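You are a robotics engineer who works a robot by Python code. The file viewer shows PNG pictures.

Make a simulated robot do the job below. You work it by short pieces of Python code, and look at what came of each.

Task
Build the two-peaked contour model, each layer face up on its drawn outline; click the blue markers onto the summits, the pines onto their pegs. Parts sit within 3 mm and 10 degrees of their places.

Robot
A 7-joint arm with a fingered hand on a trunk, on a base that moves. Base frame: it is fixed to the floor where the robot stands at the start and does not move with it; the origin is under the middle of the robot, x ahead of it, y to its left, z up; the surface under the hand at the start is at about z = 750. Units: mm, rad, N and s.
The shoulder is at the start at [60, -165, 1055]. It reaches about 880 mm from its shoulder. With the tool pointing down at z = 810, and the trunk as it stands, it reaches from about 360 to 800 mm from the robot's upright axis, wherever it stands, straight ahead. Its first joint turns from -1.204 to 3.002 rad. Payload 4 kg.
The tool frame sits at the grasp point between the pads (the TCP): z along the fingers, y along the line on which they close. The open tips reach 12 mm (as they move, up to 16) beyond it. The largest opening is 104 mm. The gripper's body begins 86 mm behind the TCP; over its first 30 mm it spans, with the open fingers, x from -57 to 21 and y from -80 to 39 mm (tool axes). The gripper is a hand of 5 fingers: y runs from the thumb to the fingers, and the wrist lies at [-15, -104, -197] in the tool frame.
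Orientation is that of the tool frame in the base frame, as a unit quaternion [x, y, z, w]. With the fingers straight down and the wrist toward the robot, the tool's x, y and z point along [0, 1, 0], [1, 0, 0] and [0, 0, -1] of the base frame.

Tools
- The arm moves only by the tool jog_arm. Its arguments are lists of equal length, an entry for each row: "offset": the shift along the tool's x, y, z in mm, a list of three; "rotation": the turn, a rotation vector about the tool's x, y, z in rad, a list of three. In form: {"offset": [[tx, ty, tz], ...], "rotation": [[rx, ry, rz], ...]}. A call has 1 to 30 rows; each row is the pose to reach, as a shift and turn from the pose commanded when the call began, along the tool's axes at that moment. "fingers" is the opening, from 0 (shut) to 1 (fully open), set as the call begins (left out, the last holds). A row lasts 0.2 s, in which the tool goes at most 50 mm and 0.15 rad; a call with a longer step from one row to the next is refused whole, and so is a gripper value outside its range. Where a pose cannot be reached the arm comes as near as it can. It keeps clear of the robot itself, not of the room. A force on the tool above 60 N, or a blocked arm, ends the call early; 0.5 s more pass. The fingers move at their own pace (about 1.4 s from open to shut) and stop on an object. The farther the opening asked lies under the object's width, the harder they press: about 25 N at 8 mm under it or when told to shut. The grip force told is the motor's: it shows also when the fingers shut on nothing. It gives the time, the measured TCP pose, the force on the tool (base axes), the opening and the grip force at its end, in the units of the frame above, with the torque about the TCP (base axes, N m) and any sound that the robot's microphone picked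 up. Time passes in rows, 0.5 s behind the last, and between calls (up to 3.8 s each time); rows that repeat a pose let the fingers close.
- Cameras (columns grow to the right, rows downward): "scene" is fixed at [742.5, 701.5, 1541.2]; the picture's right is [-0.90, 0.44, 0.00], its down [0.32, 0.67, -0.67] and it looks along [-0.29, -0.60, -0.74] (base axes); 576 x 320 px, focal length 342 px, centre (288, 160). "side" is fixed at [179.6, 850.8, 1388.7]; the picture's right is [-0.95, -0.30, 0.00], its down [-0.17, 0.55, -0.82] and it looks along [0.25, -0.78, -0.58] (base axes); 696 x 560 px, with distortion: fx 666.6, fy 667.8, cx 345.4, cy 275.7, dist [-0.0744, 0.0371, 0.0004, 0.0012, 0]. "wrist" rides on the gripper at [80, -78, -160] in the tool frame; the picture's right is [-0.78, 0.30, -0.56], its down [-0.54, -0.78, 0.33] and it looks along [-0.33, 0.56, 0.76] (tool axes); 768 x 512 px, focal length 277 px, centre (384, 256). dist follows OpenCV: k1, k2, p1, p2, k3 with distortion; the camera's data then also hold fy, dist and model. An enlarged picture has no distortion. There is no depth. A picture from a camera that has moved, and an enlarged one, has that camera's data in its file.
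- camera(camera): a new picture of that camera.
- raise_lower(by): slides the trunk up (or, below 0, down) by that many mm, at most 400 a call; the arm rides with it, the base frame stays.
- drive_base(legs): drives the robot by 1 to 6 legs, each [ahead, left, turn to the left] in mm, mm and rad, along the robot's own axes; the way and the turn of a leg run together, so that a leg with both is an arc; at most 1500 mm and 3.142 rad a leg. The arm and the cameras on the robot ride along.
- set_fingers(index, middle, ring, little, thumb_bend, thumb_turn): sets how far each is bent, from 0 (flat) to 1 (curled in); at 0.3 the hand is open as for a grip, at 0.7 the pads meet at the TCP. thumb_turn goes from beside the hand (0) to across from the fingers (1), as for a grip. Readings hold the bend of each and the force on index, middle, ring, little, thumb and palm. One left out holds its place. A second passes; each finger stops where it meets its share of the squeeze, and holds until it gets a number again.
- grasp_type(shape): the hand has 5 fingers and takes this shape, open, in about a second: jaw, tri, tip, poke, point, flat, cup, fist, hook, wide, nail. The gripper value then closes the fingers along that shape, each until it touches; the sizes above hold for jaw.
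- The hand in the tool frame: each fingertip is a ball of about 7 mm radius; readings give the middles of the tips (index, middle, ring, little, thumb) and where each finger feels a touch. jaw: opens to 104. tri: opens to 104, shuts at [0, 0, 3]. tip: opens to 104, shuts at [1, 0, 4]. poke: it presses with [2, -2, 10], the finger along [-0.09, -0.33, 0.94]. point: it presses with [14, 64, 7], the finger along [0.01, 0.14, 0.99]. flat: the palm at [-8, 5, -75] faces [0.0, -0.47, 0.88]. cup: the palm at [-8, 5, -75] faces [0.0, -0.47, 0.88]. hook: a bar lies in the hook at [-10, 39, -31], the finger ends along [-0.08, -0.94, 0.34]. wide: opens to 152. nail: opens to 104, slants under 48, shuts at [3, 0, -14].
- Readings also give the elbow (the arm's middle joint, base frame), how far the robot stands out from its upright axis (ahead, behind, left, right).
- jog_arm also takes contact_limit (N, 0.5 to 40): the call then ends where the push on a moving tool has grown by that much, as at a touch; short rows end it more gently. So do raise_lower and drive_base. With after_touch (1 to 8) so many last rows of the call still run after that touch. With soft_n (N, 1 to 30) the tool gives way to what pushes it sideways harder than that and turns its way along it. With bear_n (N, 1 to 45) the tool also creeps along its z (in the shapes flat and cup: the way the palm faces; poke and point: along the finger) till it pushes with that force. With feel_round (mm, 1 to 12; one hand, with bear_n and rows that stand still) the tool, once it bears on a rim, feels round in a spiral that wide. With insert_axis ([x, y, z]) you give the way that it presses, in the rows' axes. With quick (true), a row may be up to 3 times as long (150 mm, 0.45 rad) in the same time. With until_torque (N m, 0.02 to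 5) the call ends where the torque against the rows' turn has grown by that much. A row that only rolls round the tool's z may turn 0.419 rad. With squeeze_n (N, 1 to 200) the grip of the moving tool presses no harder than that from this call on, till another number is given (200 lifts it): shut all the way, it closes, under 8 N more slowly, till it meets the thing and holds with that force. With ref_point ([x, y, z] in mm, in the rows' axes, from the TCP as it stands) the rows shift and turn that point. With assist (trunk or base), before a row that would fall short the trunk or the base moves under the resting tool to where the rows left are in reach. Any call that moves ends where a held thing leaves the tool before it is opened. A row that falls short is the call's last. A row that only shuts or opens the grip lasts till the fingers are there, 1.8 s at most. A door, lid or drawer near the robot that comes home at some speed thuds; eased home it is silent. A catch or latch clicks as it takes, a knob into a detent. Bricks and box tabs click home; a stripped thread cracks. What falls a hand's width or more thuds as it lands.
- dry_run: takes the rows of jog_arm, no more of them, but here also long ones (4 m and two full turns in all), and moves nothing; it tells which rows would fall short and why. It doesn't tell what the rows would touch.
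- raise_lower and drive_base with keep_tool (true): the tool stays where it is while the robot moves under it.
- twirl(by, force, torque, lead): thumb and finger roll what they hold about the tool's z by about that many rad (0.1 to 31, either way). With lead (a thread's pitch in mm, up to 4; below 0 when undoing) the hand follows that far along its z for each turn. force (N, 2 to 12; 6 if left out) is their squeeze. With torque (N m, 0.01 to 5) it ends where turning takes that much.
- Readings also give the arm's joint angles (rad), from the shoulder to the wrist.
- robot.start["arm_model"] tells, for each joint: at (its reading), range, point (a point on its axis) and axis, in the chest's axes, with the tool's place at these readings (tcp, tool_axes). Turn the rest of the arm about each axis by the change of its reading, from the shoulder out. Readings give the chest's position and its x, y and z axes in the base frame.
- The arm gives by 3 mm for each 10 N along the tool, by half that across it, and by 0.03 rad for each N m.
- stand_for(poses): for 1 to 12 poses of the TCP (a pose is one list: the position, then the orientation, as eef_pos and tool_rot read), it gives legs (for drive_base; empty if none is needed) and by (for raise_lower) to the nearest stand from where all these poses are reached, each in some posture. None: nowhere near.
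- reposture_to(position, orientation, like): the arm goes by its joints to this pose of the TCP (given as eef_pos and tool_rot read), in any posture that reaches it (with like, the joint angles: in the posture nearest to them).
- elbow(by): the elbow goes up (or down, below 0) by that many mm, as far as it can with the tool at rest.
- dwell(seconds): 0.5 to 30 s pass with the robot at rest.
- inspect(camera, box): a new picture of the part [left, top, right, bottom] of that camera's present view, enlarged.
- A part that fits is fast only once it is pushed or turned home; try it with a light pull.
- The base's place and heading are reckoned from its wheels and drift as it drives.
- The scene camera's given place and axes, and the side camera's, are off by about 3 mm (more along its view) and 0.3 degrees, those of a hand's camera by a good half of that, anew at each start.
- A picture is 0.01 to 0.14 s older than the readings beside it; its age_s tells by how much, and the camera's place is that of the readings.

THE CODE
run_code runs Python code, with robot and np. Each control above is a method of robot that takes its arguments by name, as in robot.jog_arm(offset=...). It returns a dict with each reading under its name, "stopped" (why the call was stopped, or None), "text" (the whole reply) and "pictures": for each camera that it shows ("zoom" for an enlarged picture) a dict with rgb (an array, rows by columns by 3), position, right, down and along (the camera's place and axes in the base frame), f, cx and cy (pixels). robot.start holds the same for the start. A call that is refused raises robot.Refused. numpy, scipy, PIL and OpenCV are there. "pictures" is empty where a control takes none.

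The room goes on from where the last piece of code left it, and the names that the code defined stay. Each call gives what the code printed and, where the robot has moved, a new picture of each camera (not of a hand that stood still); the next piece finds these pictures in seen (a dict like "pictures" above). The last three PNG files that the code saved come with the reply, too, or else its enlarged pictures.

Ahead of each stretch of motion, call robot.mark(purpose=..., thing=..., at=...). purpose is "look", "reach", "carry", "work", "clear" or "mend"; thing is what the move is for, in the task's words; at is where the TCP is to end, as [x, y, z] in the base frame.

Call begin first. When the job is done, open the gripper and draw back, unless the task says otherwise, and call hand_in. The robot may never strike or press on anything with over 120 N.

Request:
begin()

```text
The code runs in /workdir/runs/start0.
time_s: 0.0
eef_pos: [503.7, -101.4, 959.4]
tool_rot: [0.707, 0.707, 0.0, -0.001]
force: [-0.7, -1.1, -0.9]
torque: [-0.01, 0.05, -0.01]
width: 103.8
gripper_force: 0.0
shape: jaw
bend: [0.3, 0.3, 0.3, 0.3, 0.3, 0.97]
finger forces: [0.1, 0.0, 0.0, 0.0, 0.0, 0.0]
fingertips: [[6.2, 58.2, 2.9], [-10.5, 58.7, 3.8], [-26.8, 59.4, 0.6], [-43.1, 57.2, -19.2], [0.4, -58.9, 2.0]]
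joint angles: [1.136, 0.6, -0.681, 2.129, 0.857, -2.016, 0.958]
elbow: [326.9, -347.8, 948.9]
trunk travel left (down, up): [-550.0, 360.0]
robot x, y, heading: [-1.2, -1.8, -0.0]
stands out: [580.0, 240.0, 240.0, 426.0]
chest position: [3.1, -2.0, 1055.6]
chest axes: [[1.0, 0.0, -0.0025], [0.0, 1.0, 0.0023], [0.0025, -0.0023, 1.0]]
at 0 s; pictures: scene, wrist, side
```

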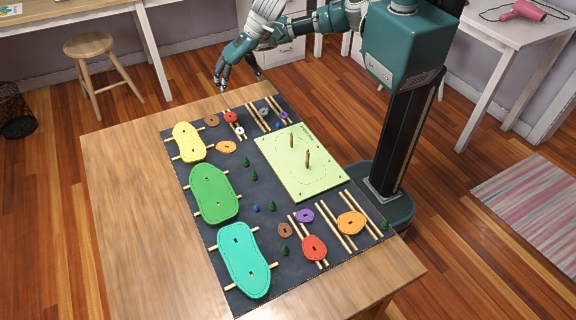

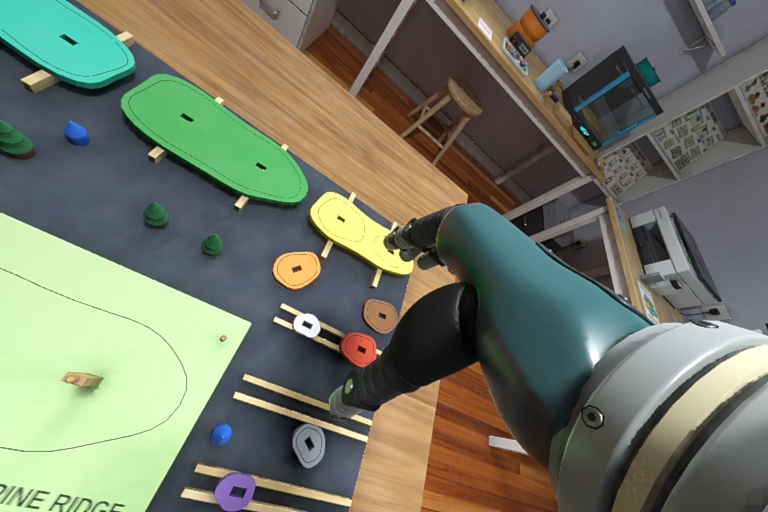

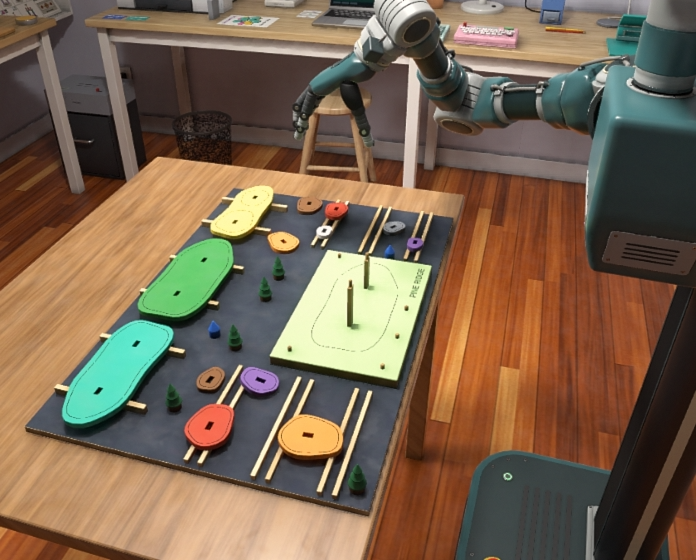

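```python
import numpy as np, cv2, json
from PIL import Image
print(robot.start.keys())
for k,v in robot.start['pictures'].items():
    print(k, {a:(b if a!='rgb' else b.shape) for a,b in v.items()})
print(robot.start['arm_model'])
print(robot.start['text'])
r=robot.inspect(camera='side', box=[250,230,450,400])
z=r['pictures']['zoom']; print({a:(b if a!='rgb' else b.shape) for a,b in z.items()})
r=robot.inspect(camera='side', box=[180,170,460,280])
r=robot.inspect(camera='side', box=[150,340,400,520])
```

```text
dict_keys(['stopped', 'text', 'time_s', 'eef_pos', 'tool_rot', 'force', 'torque', 'width', 'gripper_force', 'shape', 'bend', 'finger forces', 'fingertips', 'joint angles', 'elbow', 'trunk travel left (down, up)', 'robot x, y, heading', 'stands out', 'chest position', 'chest axes', 'pictures', 'arm_model'])
scene {'position': array([ 742.5,  701.5, 1541.2]), 'right': array([-0.9   ,  0.4358,  0.    ]), 'down': array([ 0.3227,  0.6665, -0.672 ]), 'along': array([-0.2929, -0.6048, -0.7405]), 'f': 342.0, 'cx': 288.0, 'cy': 160.0, 'age_s': 0.076, 'rgb': (320, 576, 3)}
wrist {'position': array([ 426.6,  -21.6, 1118.7]), 'right': array([ 0.2969, -0.7766,  0.5557]), 'down': array([-0.7769, -0.5349, -0.3325]), 'along': array([ 0.5554, -0.333 , -0.762 ]), 'f': 277.1, 'cx': 384.0, 'cy': 256.0, 'age_s': 0.037, 'rgb': (512, 768, 3)}
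side {'position': array([ 179.6,  850.8, 1388.7]), 'right': array([-0.953, -0.303,  0.   ]), 'down': array([-0.1744,  0.5485, -0.8178]), 'along': array([ 0.2478, -0.7793, -0.5756]), 'f': 666.6, 'cx': 345.4, 'cy': 275.7, 'fy': 667.8, 'dist': array([-0.0744,  0.0371,  0.0004,  0.0012,  0.    ]), 'model': 'radial', 'age_s': 0.088, 'rgb': (560, 696, 3)}
{'at': [1.13603, 0.5997, -0.68138, 2.13, 0.85661, -2.01568, 0.95888], 'range': [[-1.15192, 2.96706], [-0.40143, 2.56563], [-2.56563, 2.56563], [0.03491, 2.51327], [-2.86234, 2.86234], [-2.00713, 2.00713], [-3.00197, 3.00197]], 'point': [[57.3, -92.6, 0.3], [57.3, -162.6, 0.4], [133.8, -220.3, -34.7], [325.1, -344.4, -105.6], [360.3, -272.5, -38.7], [393.3, -111.1, 103.5], [426.6, -111.2, 59.7]], 'axis': [[0.0, -1.0, 0.0023], [-0.4189, -0.002, -0.908], [0.7496, -0.5652, -0.3446], [-0.1342, -0.6394, 0.757], [0.1519, 0.7417, 0.6534], [0.6521, -0.5719, 0.4976], [0.6051, -0.0028, -0.7962]], 'slides': [False, False, False, False, False, False, False], 'tcp': [498.6, -96.8, -93.4], 'tool_axes': [[-0.0007, 1.0, -0.0041], [1.0, 0.0007, 0.0041], [0.0041, -0.0041, -1.0]]}
time_s: 0.0
eef_pos: [503.7, -101.4, 959.4]
tool_rot: [0.707, 0.707, 0.0, -0.001]
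force: [-0.7, -1.1, -0.9]
torque: [-0.01, 0.05, -0.01]
width: 103.8
gripper_force: 0.0
shape: jaw
bend: [0.3, 0.3, 0.3, 0.3, 0.3, 0.97]
finger forces: [0.1, 0.0, 0.0, 0.0, 0.0, 0.0]
fingertips: [[6.2, 58.2, 2.9], [-10.5, 58.7, 3.8], [-26.8, 59.4, 0.6], [-43.1, 57.2, -19.2], [0.4, -58.9, 2.0]]
joint angles: [1.136, 0.6, -0.681, 2.129, 0.857, -2.016, 0.958]
elbow: [326.9, -347.8, 948.9]
trunk travel left (down, up): [-550.0, 360.0]
robot x, y, heading: [-1.2, -1.8, -0.0]
stands out: [580.0, 240.0, 240.0, 426.0]
chest position: [3.1, -2.0, 1055.6]
chest axes: [[1.0, 0.0, -0.0025], [0.0, 1.0, 0.0023], [0.0025, -0.0023, 1.0]]
{'position': array([ 179.6,  850.8, 1388.7]), 'right': array([-0.953, -0.303,  0.   ]), 'down': array([-0.1744,  0.5485, -0.8178]), 'along': array([ 0.2478, -0.7793, -0.5756]), 'f': 2198.4, 'cx': 332.8, 'cy': 150.8, 'age_s': 0.088, 'rgb': (562, 696, 3)}
at 0 s; pictures: 002_zoom.png, 003_zoom.png, 004_zoom.png
```

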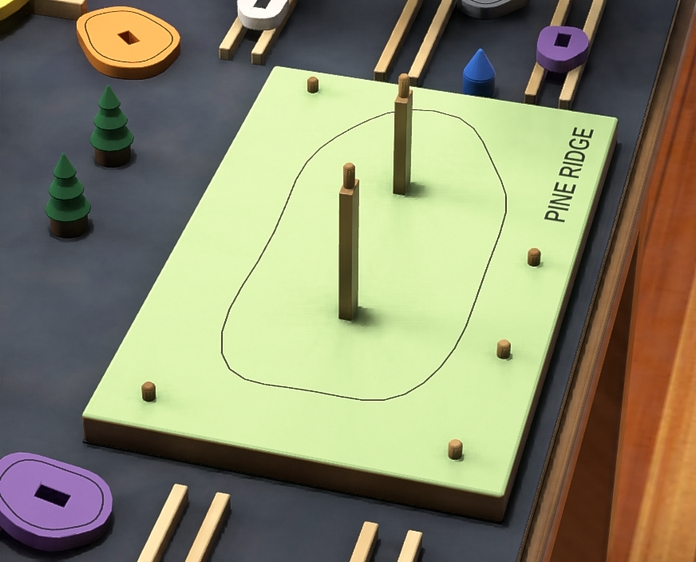

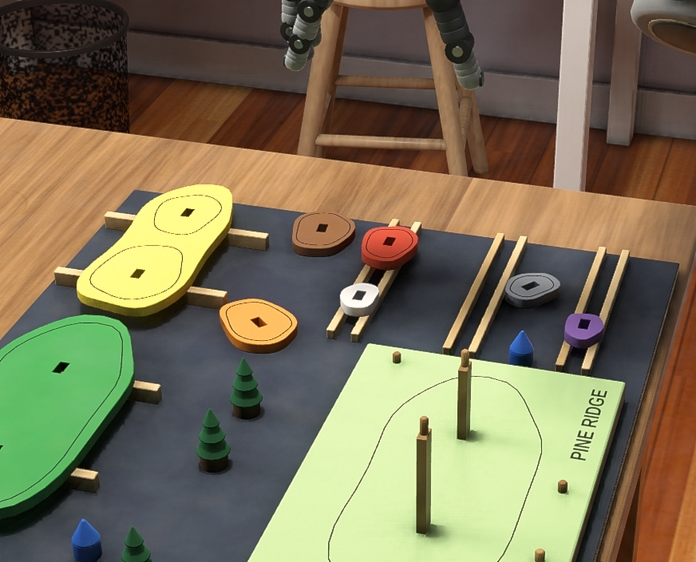

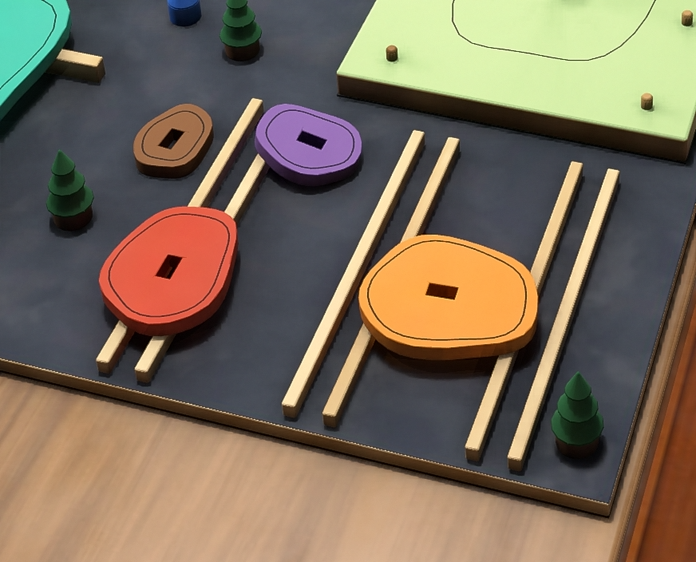

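```python
import pickle, os
def Z(cam, box):
    return robot.inspect(camera=cam, box=[int(b) for b in box])['pictures']['zoom']
def proj(c,P):
    P=np.atleast_2d(np.asarray(P,float)); d=P-c['position']
    x=d@c['right']; y=d@c['down']; z=d@c['along']
    x=x/z; y=y/z
    if 'dist' in c and c.get('dist') is not None:
        k1,k2,p1,p2,k3=c['dist']; r2=x*x+y*y; k=1+k1*r2+k2*r2*r2+k3*r2**3
        x,y=x*k+2*p1*x*y+p2*(r2+2*x*x), y*k+p1*(r2+2*y*y)+2*p2*x*y
    return np.stack([c['cx']+c['f']*x, c['cy']+c.get('fy',c['f'])*y],1)
def ray(c,uv):
    uv=np.atleast_2d(np.asarray(uv,float))
    x=(uv[:,0]-c['cx'])/c['f']; y=(uv[:,1]-c['cy'])/c.get('fy',c['f'])
    if 'dist' in c and c.get('dist') is not None:
        p=cv2.undistortPoints(np.stack([x,y],1)[:,None,:],np.eye(3),np.array(c['dist'])).reshape(-1,2); x,y=p[:,0],p[:,1]
    d=c['along'][None]+x[:,None]*c['right'][None]+y[:,None]*c['down'][None]
    return d/np.linalg.norm(d,axis=1)[:,None]
def onz(c,uv,z):
    d=ray(c,uv); t=(z-c['position'][2])/d[:,2]
    return c['position'][None]+d*t[:,None]
def tri(obs):
    A=np.zeros((3,3)); b=np.zeros(3)
    for c,uv in obs:
        d=ray(c,uv)[0]; M=np.eye(3)-np.outer(d,d); A+=M; b+=M@c['position']
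    P=np.linalg.solve(A,b)
    return P,[np.round(proj(c,P)[0]-np.array(uv),1) for c,uv in obs]
S0=robot.start['pictures']
tiles={'side':[], 'scene':[], 'wrist':[]}
for x0 in range(10,470,105):
    for y0 in range(170,520,85):
        tiles['side'].append(Z('side',[x0,y0,x0+116,y0+93]))
for x0 in range(150,400,85):
    for y0 in range(85,310,45):
        tiles['scene'].append(Z('scene',[x0,y0,x0+96,min(y0+53,320)]))
for x0 in range(0,420,115):
    for y0 in range(0,500,72):
        tiles['wrist'].append(Z('wrist',[x0,min(y0,512-85),x0+128,min(y0,512-85)+85]))
for k in tiles: print(k,len(tiles[k]),tiles[k][0]['rgb'].shape,tiles[k][0]['f'],tiles[k][0]['cx'],tiles[k][0]['cy'],tiles[k][0]['along'])
pickle.dump(tiles,open('tiles0.pkl','wb'))
def ortho(ts,z,xr,yr,s):
    # picture: up = +x, left = +y
    xs=np.arange(xr[1],xr[0],-s); ys=np.arange(yr[1],yr[0],-s)
    Y,X=np.meshgrid(ys,xs); P=np.stack([X.ravel(),Y.ravel(),np.full(X.size,z)],1)
    out=np.zeros(X.shape+(3,),np.uint8); best=np.zeros(X.shape)
    for c in ts:
        uv=proj(c,P); h,w=c['rgb'].shape[:2]
        u=uv[:,0].reshape(X.shape).astype(np.float32); v=uv[:,1].reshape(X.shape).astype(np.float32)
        m=np.minimum(np.minimum(u,w-1-u),np.minimum(v,h-1-v))
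        m[((P-c['position'])@c['along']).reshape(X.shape)<0]=-1
        if m.max()<=0: continue
        im=cv2.remap(c['rgb'],u-0.5,v-0.5,cv2.INTER_LINEAR)
        k=m>best; out[k]=im[k]; best[k]=m[k]
    return out
for k in tiles:
    Image.fromarray(ortho(tiles[k],762,(230,800),(-380,480),0.6)).save(f'o_{k}.png')
```

```text
Traceback (most recent call last):
  File "code2", line 33, in <module>
    tiles['side'].append(Z('side',[x0,y0,x0+116,y0+93]))
                         ~^^^^^^^^^^^^^^^^^^^^^^^^^^^^^
  File "code2", line 4, in Z
    return robot.inspect(camera=cam, box=[int(b) for b in box])['pictures']['zoom']
           ~~~~~~~~~~~~~^^^^^^^^^^^^^^^^^^^^^^^^^^^^^^^^^^^^^^^
Refused: 603 is not a number from 0 to 560
at 0 s; pictures: 006_zoom.png, 007_zoom.png, 008_zoom.png
```

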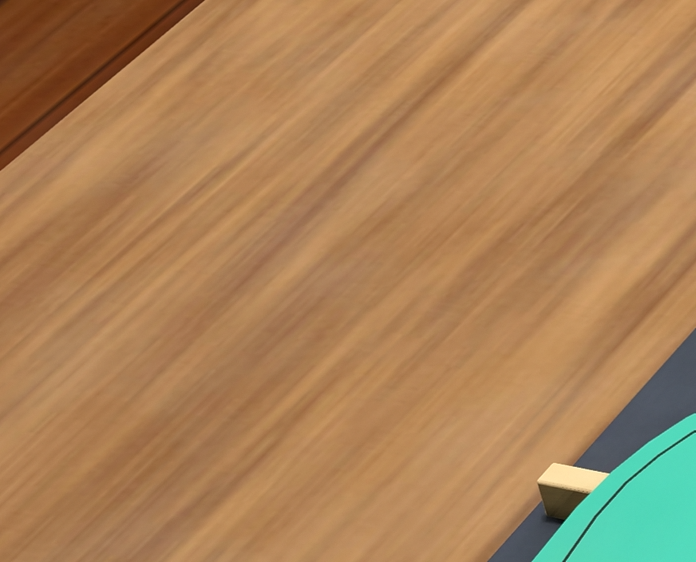

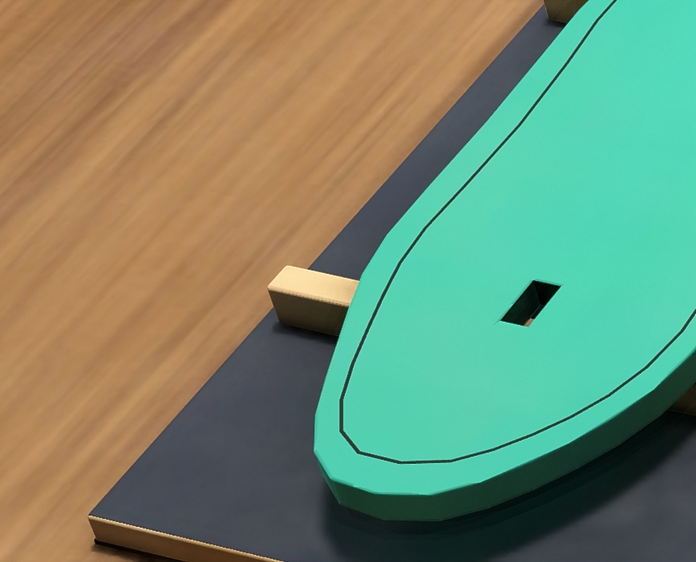

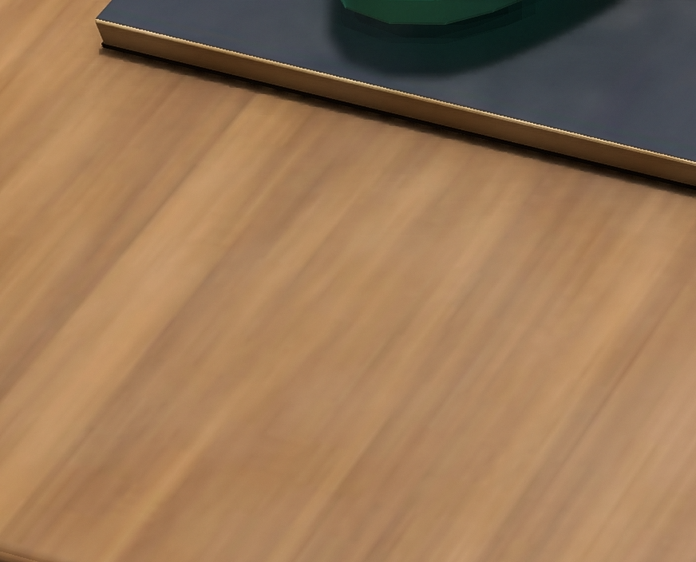

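```python
tiles={'side':[], 'scene':[], 'wrist':[]}
for x0 in range(10,470,105):
    for y0 in range(170,500,85):
        tiles['side'].append(Z('side',[x0,y0,x0+116,y0+93]))
for x0 in range(150,400,85):
    for y0 in [85,130,175,220,265]:
        tiles['scene'].append(Z('scene',[x0,y0,x0+96,y0+53]))
for x0 in range(0,420,115):
    for y0 in range(0,500,72):
        tiles['wrist'].append(Z('wrist',[x0,min(y0,512-85),x0+128,min(y0,512-85)+85]))
for k in tiles: print(k,len(tiles[k]),tiles[k][0]['rgb'].shape,tiles[k][0]['f'],tiles[k][0]['cx'],tiles[k][0]['cy'],tiles[k][0]['along'])
pickle.dump(tiles,open('tiles0.pkl','wb'))
def ortho(ts,z,xr,yr,s):
    # picture: up = +x, left = +y
    xs=np.arange(xr[1],xr[0],-s); ys=np.arange(yr[1],yr[0],-s)
    Y,X=np.meshgrid(ys,xs); P=np.stack([X.ravel(),Y.ravel(),np.full(X.size,z)],1)
    out=np.zeros(X.shape+(3,),np.uint8); best=np.zeros(X.shape)
    for c in ts:
        uv=proj(c,P); h,w=c['rgb'].shape[:2]
        u=uv[:,0].reshape(X.shape).astype(np.float32); v=uv[:,1].reshape(X.shape).astype(np.float32)
        m=np.minimum(np.minimum(u,w-1-u),np.minimum(v,h-1-v))
        m[((P-c['position'])@c['along']).reshape(X.shape)<0]=-1
        if m.max()<=0: continue
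        im=cv2.remap(c['rgb'],u-0.5,v-0.5,cv2.INTER_LINEAR)
        k=m>best; out[k]=im[k]; best[k]=m[k]
    return out
for k in tiles:
    Image.fromarray(ortho(tiles[k],770,(230,800),(-380,480),0.6)).save(f'o_{k}.png')
```

```text
side 20 (562, 696, 3) 3832.8 1968.8 627.4 [ 0.2478 -0.7793 -0.5756]
scene 15 (320, 576, 3) 2052.1 828.0 451.0 [-0.2929 -0.6048 -0.7405]
wrist 28 (512, 768, 3) 1662.3 2304.0 1536.0 [ 0.5554 -0.333  -0.762 ]
at 0 s; pictures: o_side.png, o_scene.png, o_wrist.png
```

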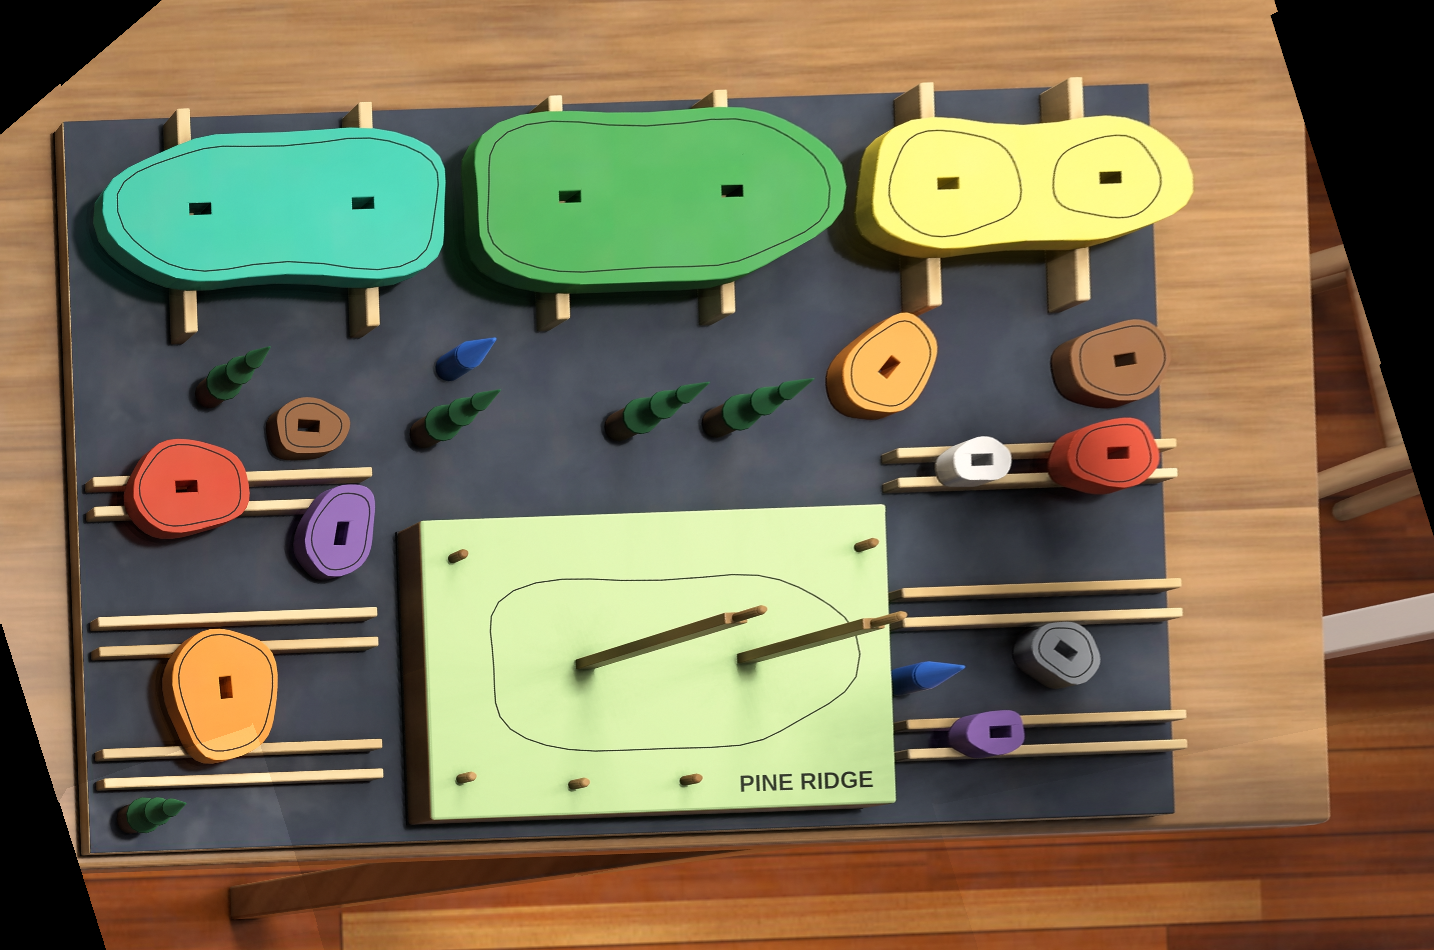

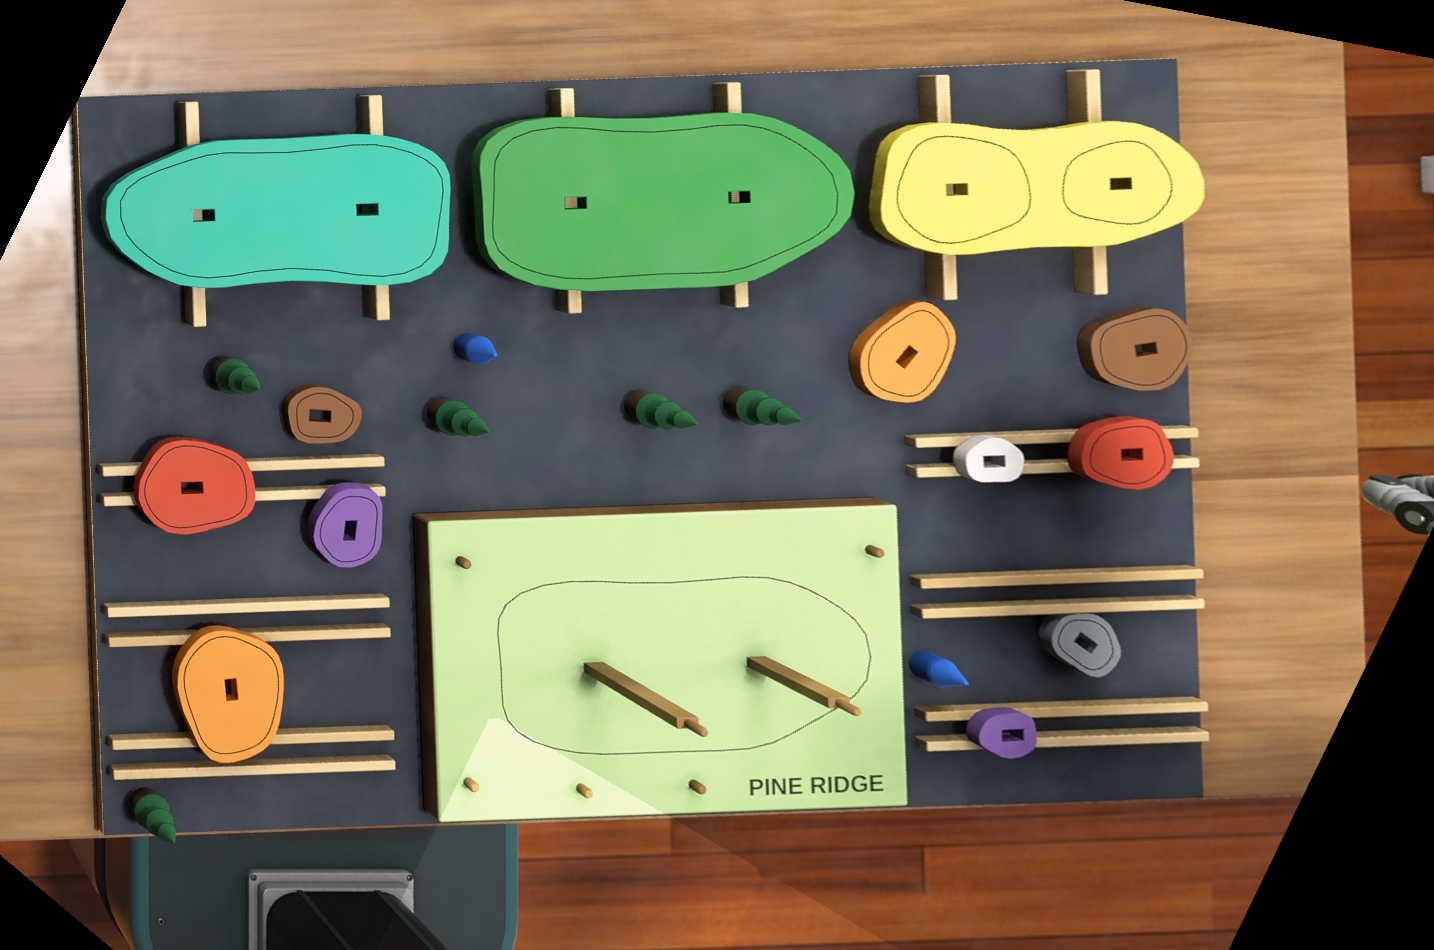

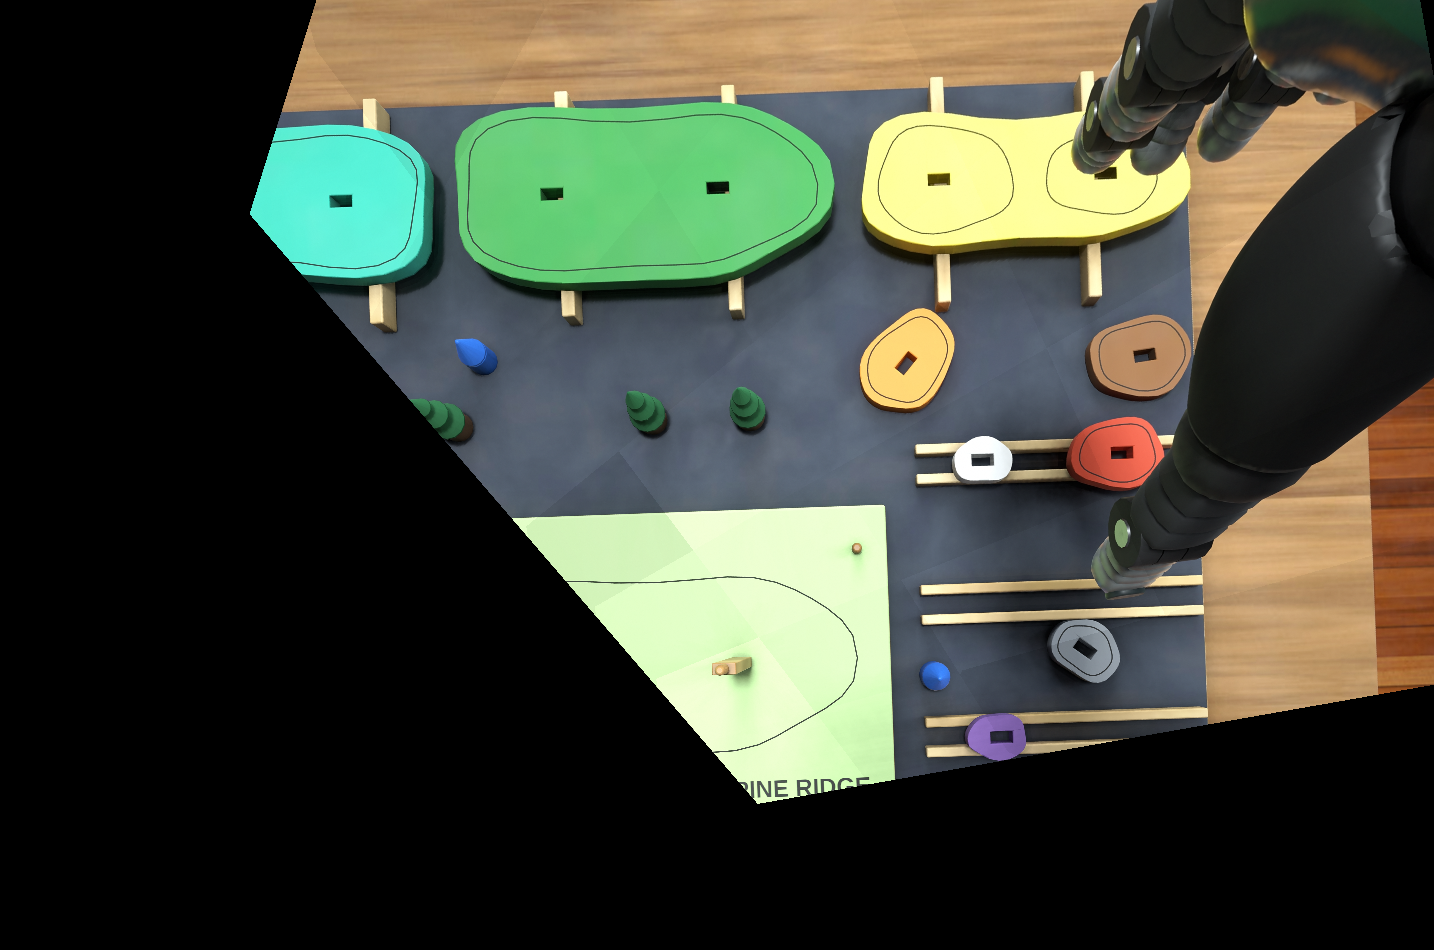

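```python
def near(cam,P,half=None,ref=None):
    c=(ref or CUR)[cam]; uv=proj(c,P)[0]; h,w=c['rgb'].shape[:2]
    hw=half or w/12; hh=hw*h/w
    x0=np.clip(uv[0]-hw,0,w-2*hw); y0=np.clip(uv[1]-hh,0,h-2*hh)
    return Z(cam,[round(x0),round(y0),round(x0+2*hw),round(y0+2*hh)])
CUR=dict(S0)
def crop(c,P,r,k=3):
    uv=proj(c,P)[0]; 
    M=np.array([[k,0,k*(r-uv[0])+ (k-1)/2],[0,k,k*(r-uv[1])+(k-1)/2]],float)
    return cv2.warpAffine(c['rgb'],M,(int(2*r*k),int(2*r*k)),flags=cv2.INTER_CUBIC)
def grid(ims,n):
    h=max(i.shape[0] for i in ims); w=max(i.shape[1] for i in ims)
    rows=(len(ims)+n-1)//n; out=np.zeros((rows*h,n*w,3),np.uint8)
    for j,i in enumerate(ims): out[(j//n)*h:(j//n)*h+i.shape[0],(j%n)*w:(j%n)*w+i.shape[1]]=i
    return out
def save(im,n): Image.fromarray(im).save(n)
ims=[]
for cam,P in [('side',[402,129,845]),('side',[402,33,830]),('scene',[400,125,845]),('wrist',[400,35,830]),('side',[465,207,775]),('wrist',[471,-34,775])]:
    c=near(cam,P); ims.append(crop(c,P,60,4))
save(grid(ims,3),'a.png')
ims=[]
for cam,P in [('side',[548,105,775]),('side',[583,200,770]),('side',[311,400,775]),('wrist',[550,90,775]),('wrist',[585,192,770]),('wrist',[395,-80,770])]:
    c=near(cam,P); ims.append(crop(c,P,120,2))
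save(grid(ims,3),'b.png')
```

```text
at 0 s; pictures: a.png, b.png
```

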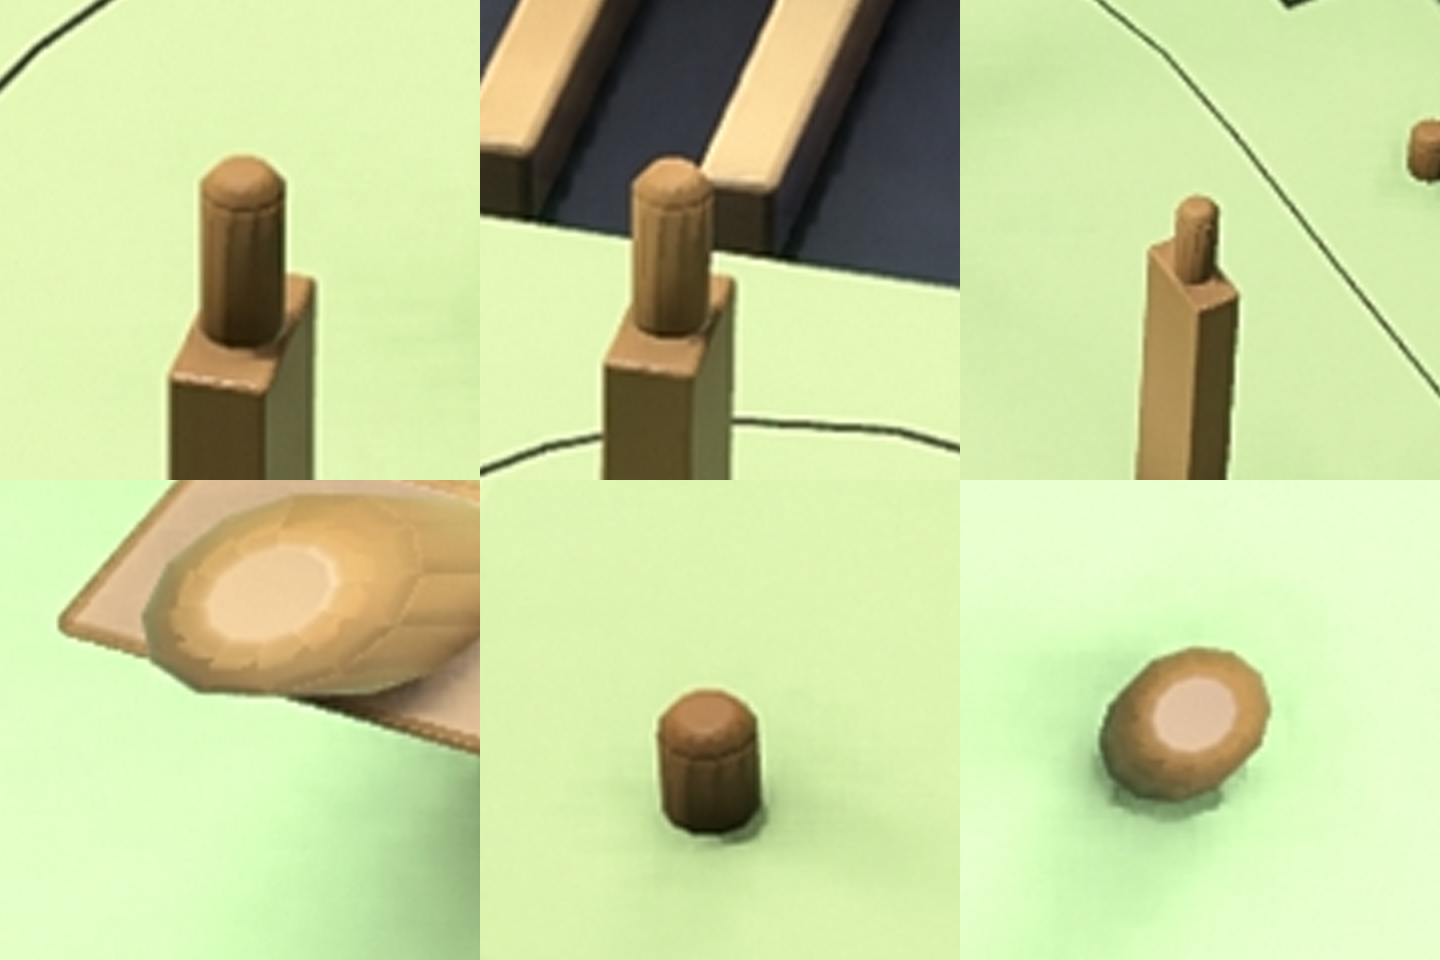

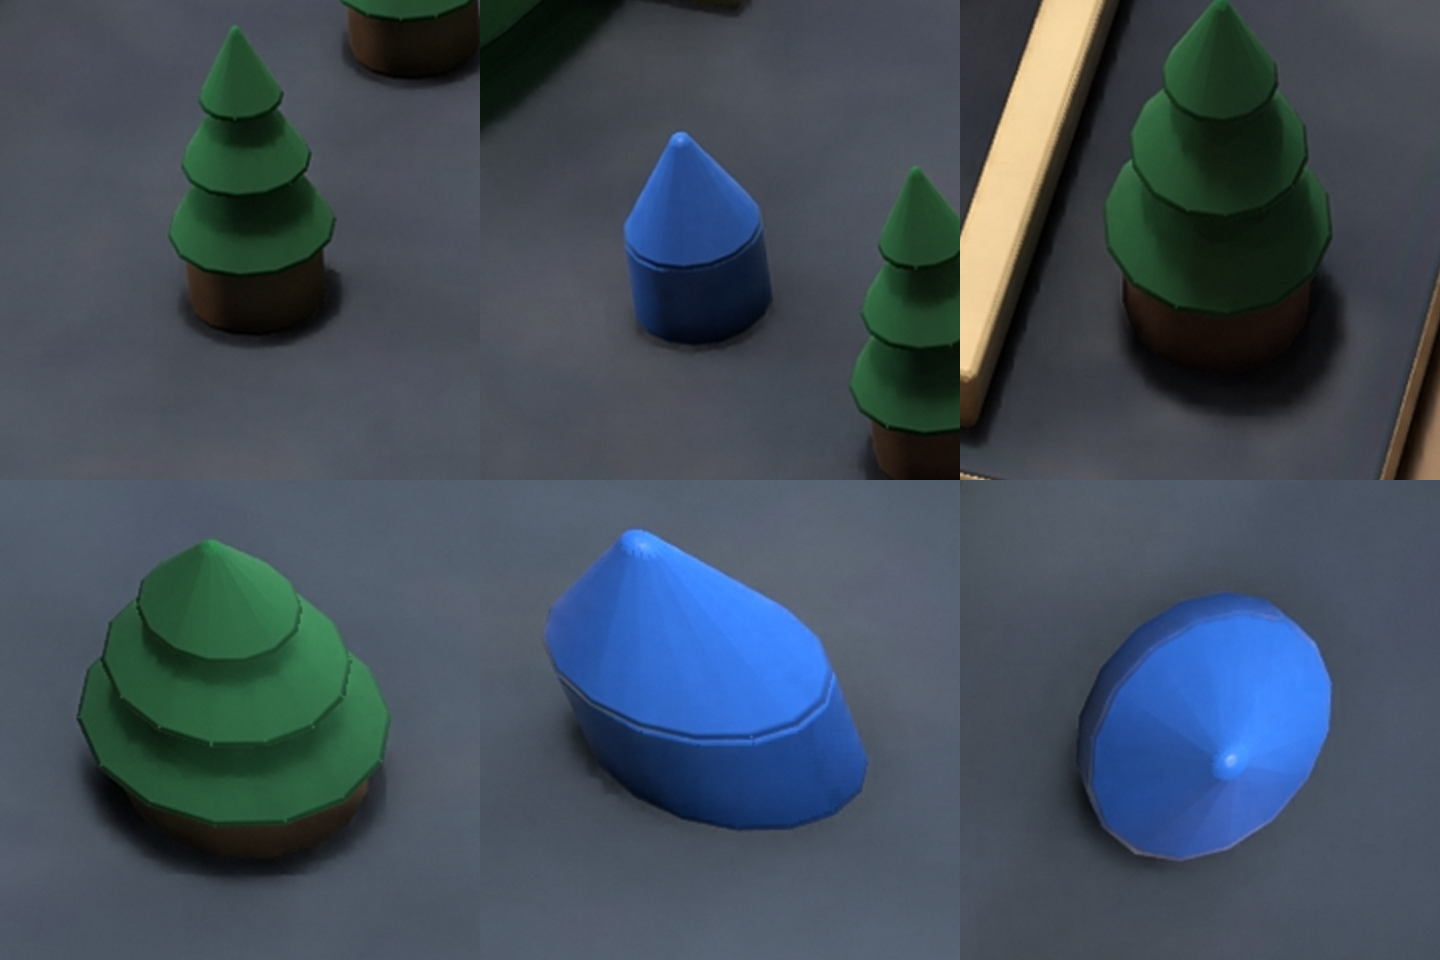

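```python
from scipy import optimize, ndimage
from scipy.spatial.transform import Rotation as Rot
def samp(c,P,order=1):
    P=np.asarray(P,float); sh=P.shape[:-1]
    uv=proj(c,P.reshape(-1,3))-0.5
    im=c['rgb'].astype(np.float32)
    out=np.stack([ndimage.map_coordinates(im[...,k],[uv[:,1],uv[:,0]],order=order,mode='nearest') for k in range(3)],-1)
    return out.reshape(sh+(3,))
def patch(c,ctr,r,s=0.1):
    n=int(r/s); g=np.arange(-n,n+1)*s
    Y,X=np.meshgrid(-g,-g)
    P=np.stack([ctr[0]+X,ctr[1]+Y,np.full(X.shape,ctr[2])],-1)
    return np.clip(samp(c,P),0,255).astype(np.uint8)
def fit_slot(c,ctr,ang,L=13.4,W=7.4,it=3,show=False,free=True,rng=1.6):
    # ctr xyz on the top face; ang = direction of long side (rad, base frame)
    p=np.array([ctr[0],ctr[1],ang,L,W]); z=ctr[2]
    for k in range(it):
        a=np.array([np.cos(p[2]),np.sin(p[2])]); b=np.array([-a[1],a[0]])
        pts=[];side=[]
        rg=rng if k<it-1 else 0.9
        t=np.arange(rg,-rg,-0.04)
        for si,(n,tt,d,h) in enumerate([(a,b,p[3]/2,p[4]/2),(-a,b,p[3]/2,p[4]/2),(b,a,p[4]/2,p[3]/2),(-b,a,p[4]/2,p[3]/2)]):
            us=np.linspace(-h+1.0,h-1.0,int(2*h*2))
            Q=p[:2]+n*(d+t[None,:,None])+tt*us[:,None,None]
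            col=samp(c,np.concatenate([Q,np.full(Q.shape[:2]+(1,),z)],-1))
            ref=np.median(col[:,:5].reshape(-1,3),0)
            dd=np.linalg.norm(col-ref,axis=-1)
            for j in range(len(us)):
                e=dd[j]; m=e.max()
                if m<14: continue
                i0=np.argmax(e>max(12,0.3*m))
                m2=e[i0:i0+14].max(); i=np.argmax(e>m2/2)
                if i==0: continue
                f=(m2/2-e[i-1])/(e[i]-e[i-1]); tq=t[i-1]+f*(t[i]-t[i-1])
                pts.append(p[:2]+n*(d+tq)+tt*us[j]); side.append(si)
        pts=np.array(pts); side=np.array(side)
        def res(q):
            if not free: q=np.r_[q,L,W]
            a=np.array([np.cos(q[2]),np.sin(q[2])]); b=np.array([-a[1],a[0]])
            N=np.array([a,-a,b,-b])[side]; D=np.array([q[3],q[3],q[4],q[4]])[side]/2
            return ((pts-q[:2])*N).sum(1)-D
        s=optimize.least_squares(res,p if free else p[:3],loss='soft_l1',f_scale=0.08); p=s.x if free else np.r_[s.x,L,W]
    out=dict(c=np.r_[p[:2],z],ang=p[2],L=p[3],W=p[4],rms=float(np.sqrt(np.mean(s.fun**2))),n=np.bincount(side,minlength=4))
    if show:
        im=patch(c,np.r_[p[:2],z],11,0.1).copy()
        for q in pts: cv2.circle(im,(int(round(110-(q[1]-p[1])*10)),int(round(110-(q[0]-p[0])*10))),1,(255,0,255),-1)
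        out['im']=im
    return out
def px(u,v): return np.array([800-0.6*v,480-0.6*u,770.])
A0={'tealL':90,'tealR':90,'greenL':90,'greenR':90,'yelL':90,'yelR':90,'orS':-42,'brL':98,'redS':92,'white':90,'gray':55,'puS':91,'brS':85,'redL':91,'puL':-8,'orL':3}
G={'side':dict(tealL=(200,208),tealR=(362,203),greenL=(570,196),greenR=(732,190),yelL=(948,183),yelR=(1110,177),orS=(888,367),brL=(1125,359),redS=(1118,453),white=(982,459),gray=(1065,650),puS=(1000,732),brS=(308,425),redL=(186,486),puL=(342,533),orL=(225,687)),
'scene':dict(tealL=(203,215),tealR=(367,209),greenL=(575,202),greenR=(739,197),yelL=(957,189),yelR=(1121,183),orS=(907,356),brL=(1146,348),redS=(1131,454),white=(994,461),gray=(1085,642),puS=(1012,735),brS=(319,415),redL=(192,487),puL=(350,530),orL=(231,689)),
'wrist':dict(tealR=(341,201),greenL=(552,193),greenR=(717,187),yelL=(938,179),orS=(906,363),brL=(1144,354),redS=(1122,452),white=(982,459),gray=(1085,648),puS=(1001,737))}
OBS={}; ims=[]; ZS={}
for cam in G:
    for n,uv in G[cam].items():
        P=px(*uv); c=near(cam,P); ZS[cam,n]=c
        f=fit_slot(c,P,np.radians(A0[n]),show=True); ims.append(f['im'])
        OBS[cam,n]=f
        print(cam,n,np.round(f['c'],2),round(np.degrees(f['ang']),1),round(f['L'],2),round(f['W'],2),round(f['rms'],2),f['n'])
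save(grid(ims,8),'a.png')
```

```text
side tealL [674.99 360.15 770.  ] 92.1 13.24 7.17 0.02 [14 14 26 26]
side tealR [678.47 262.43 770.  ] 91.9 13.23 7.21 0.02 [14 14 26 26]
side greenL [682.35 138.28 770.  ] 92.1 13.22 7.23 0.03 [14 14 26 26]
side greenR [685.72  40.91 770.  ] 92.3 13.3 7.18 0.03 [14 14 26 26]
side yelL [690.29 -88.77 770.  ] 91.8 13.17 7.1 0.03 [14 14 26 26]
side yelR [ 693.8 -186.   770. ] 91.9 13.22 7.14 0.04 [14 14 26 26]
side orS [580.05 -53.15 770.  ] -39.1 13.07 6.94 0.02 [13 13 26 26]
side brL [ 584.51 -194.72  770.  ] 99.0 13.24 7.11 0.04 [14 14 26 26]
side redS [ 528.65 -190.69  770.  ] 91.8 13.25 7.22 0.04 [14 14 26 26]
side white [ 524.48 -109.07  770.  ] 92.0 13.17 7.13 0.04 [14 14 26 26]
side gray [ 409.99 -159.3   770.  ] 54.1 12.92 7.15 0.06 [14 14 25 25]
side puS [ 361.23 -120.23  770.  ] 92.3 13.26 7.18 0.04 [14 14 26 26]
side brS [544.91 294.98 770.  ] 86.4 13.0 7.1 0.02 [14 14 26 26]
side redL [508.54 368.31 770.  ] 91.9 13.21 7.19 0.01 [14 14 26 26]
side puL [480.25 275.36 770.  ] -9.3 14.34 6.99 0.14 [13 13 28 28]
side orL [387.93 344.77 770.  ] 5.9 13.2 7.22 0.02 [14 14 26 26]
scene tealL [671.05 358.13 770.  ] 91.4 13.56 7.26 0.13 [14 14 27 27]
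scene tealR [674.51 259.82 770.  ] 92.2 13.21 7.15 0.04 [14 14 26 26]
scene greenL [678.61 134.96 770.  ] 91.1 13.54 7.66 0.17 [15 15 27 27]
scene greenR [682.    36.68 770.  ] 91.5 13.28 7.34 0.16 [14 14 26 26]
scene yelL [686.61 -93.96 770.  ] 92.3 13.16 7.11 0.08 [14 14 26 26]
scene yelR [ 690.07 -192.27  770.  ] 92.3 13.2 7.07 0.07 [14 14 26 26]
scene orS [586.08 -63.85 770.  ] -39.1 13.17 7.12 0.08 [14 14 26 26]
scene brL [ 590.7  -207.39  770.  ] 98.9 13.24 7.26 0.06 [14 14 26 26]
scene redS [ 527.54 -199.02  770.  ] 92.6 13.32 7.32 0.07 [14 14 26 26]
scene white [ 523.39 -116.37  770.  ] 91.9 13.22 7.04 0.08 [13 13 26 26]
scene gray [ 414.5  -171.31  770.  ] 54.1 13.25 7.14 0.11 [14 14 26 26]
scene puS [ 359.14 -127.42  770.  ] 92.6 13.39 7.15 0.08 [14 14 26 26]
scene brS [550.82 288.18 770.  ] 85.9 13.13 7.24 0.06 [14 14 26 26]
scene redL [507.55 364.98 770.  ] 91.8 13.21 7.2 0.05 [14 14 26 26]
scene puL [481.96 270.16 770.  ] -6.5 12.09 7.06 0.13 [14 14 24 24]
scene orL [386.46 341.45 770.  ] 5.5 13.15 7.14 0.04 [14 14 26 26]
wrist tealR [679.62 275.88 770.  ] 92.3 13.41 7.25 0.02 [14 14 26 26]
wrist greenL [683.84 149.26 770.  ] 92.0 13.46 7.3 0.05 [14 14 26 26]
wrist greenR [687.58  49.65 770.  ] 92.0 13.46 7.21 0.06 [14 14 26 26]
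wrist yelL [692.56 -83.03 770.  ] 92.0 13.43 7.2 0.02 [14 14 26 26]
wrist orS [582.4  -63.29 770.  ] -39.1 13.04 7.05 0.02 [14 14 26 26]
wrist brL [ 587.13 -206.62  770.  ] 98.9 13.08 7.09 0.03 [14 14 26 26]
wrist redS [ 528.71 -192.94  770.  ] 91.9 13.36 7.33 0.04 [14 14 26 26]
wrist white [ 524.41 -109.28  770.  ] 92.0 13.33 7.22 0.02 [14 14 26 26]
wrist gray [ 411.01 -170.84  770.  ] 54.7 13.06 7.17 0.03 [14 14 26 26]
wrist puS [ 358.   -120.66  770.  ] 92.1 13.45 7.29 0.02 [14 14 26 26]
at 0 s; pictures: a.png
```

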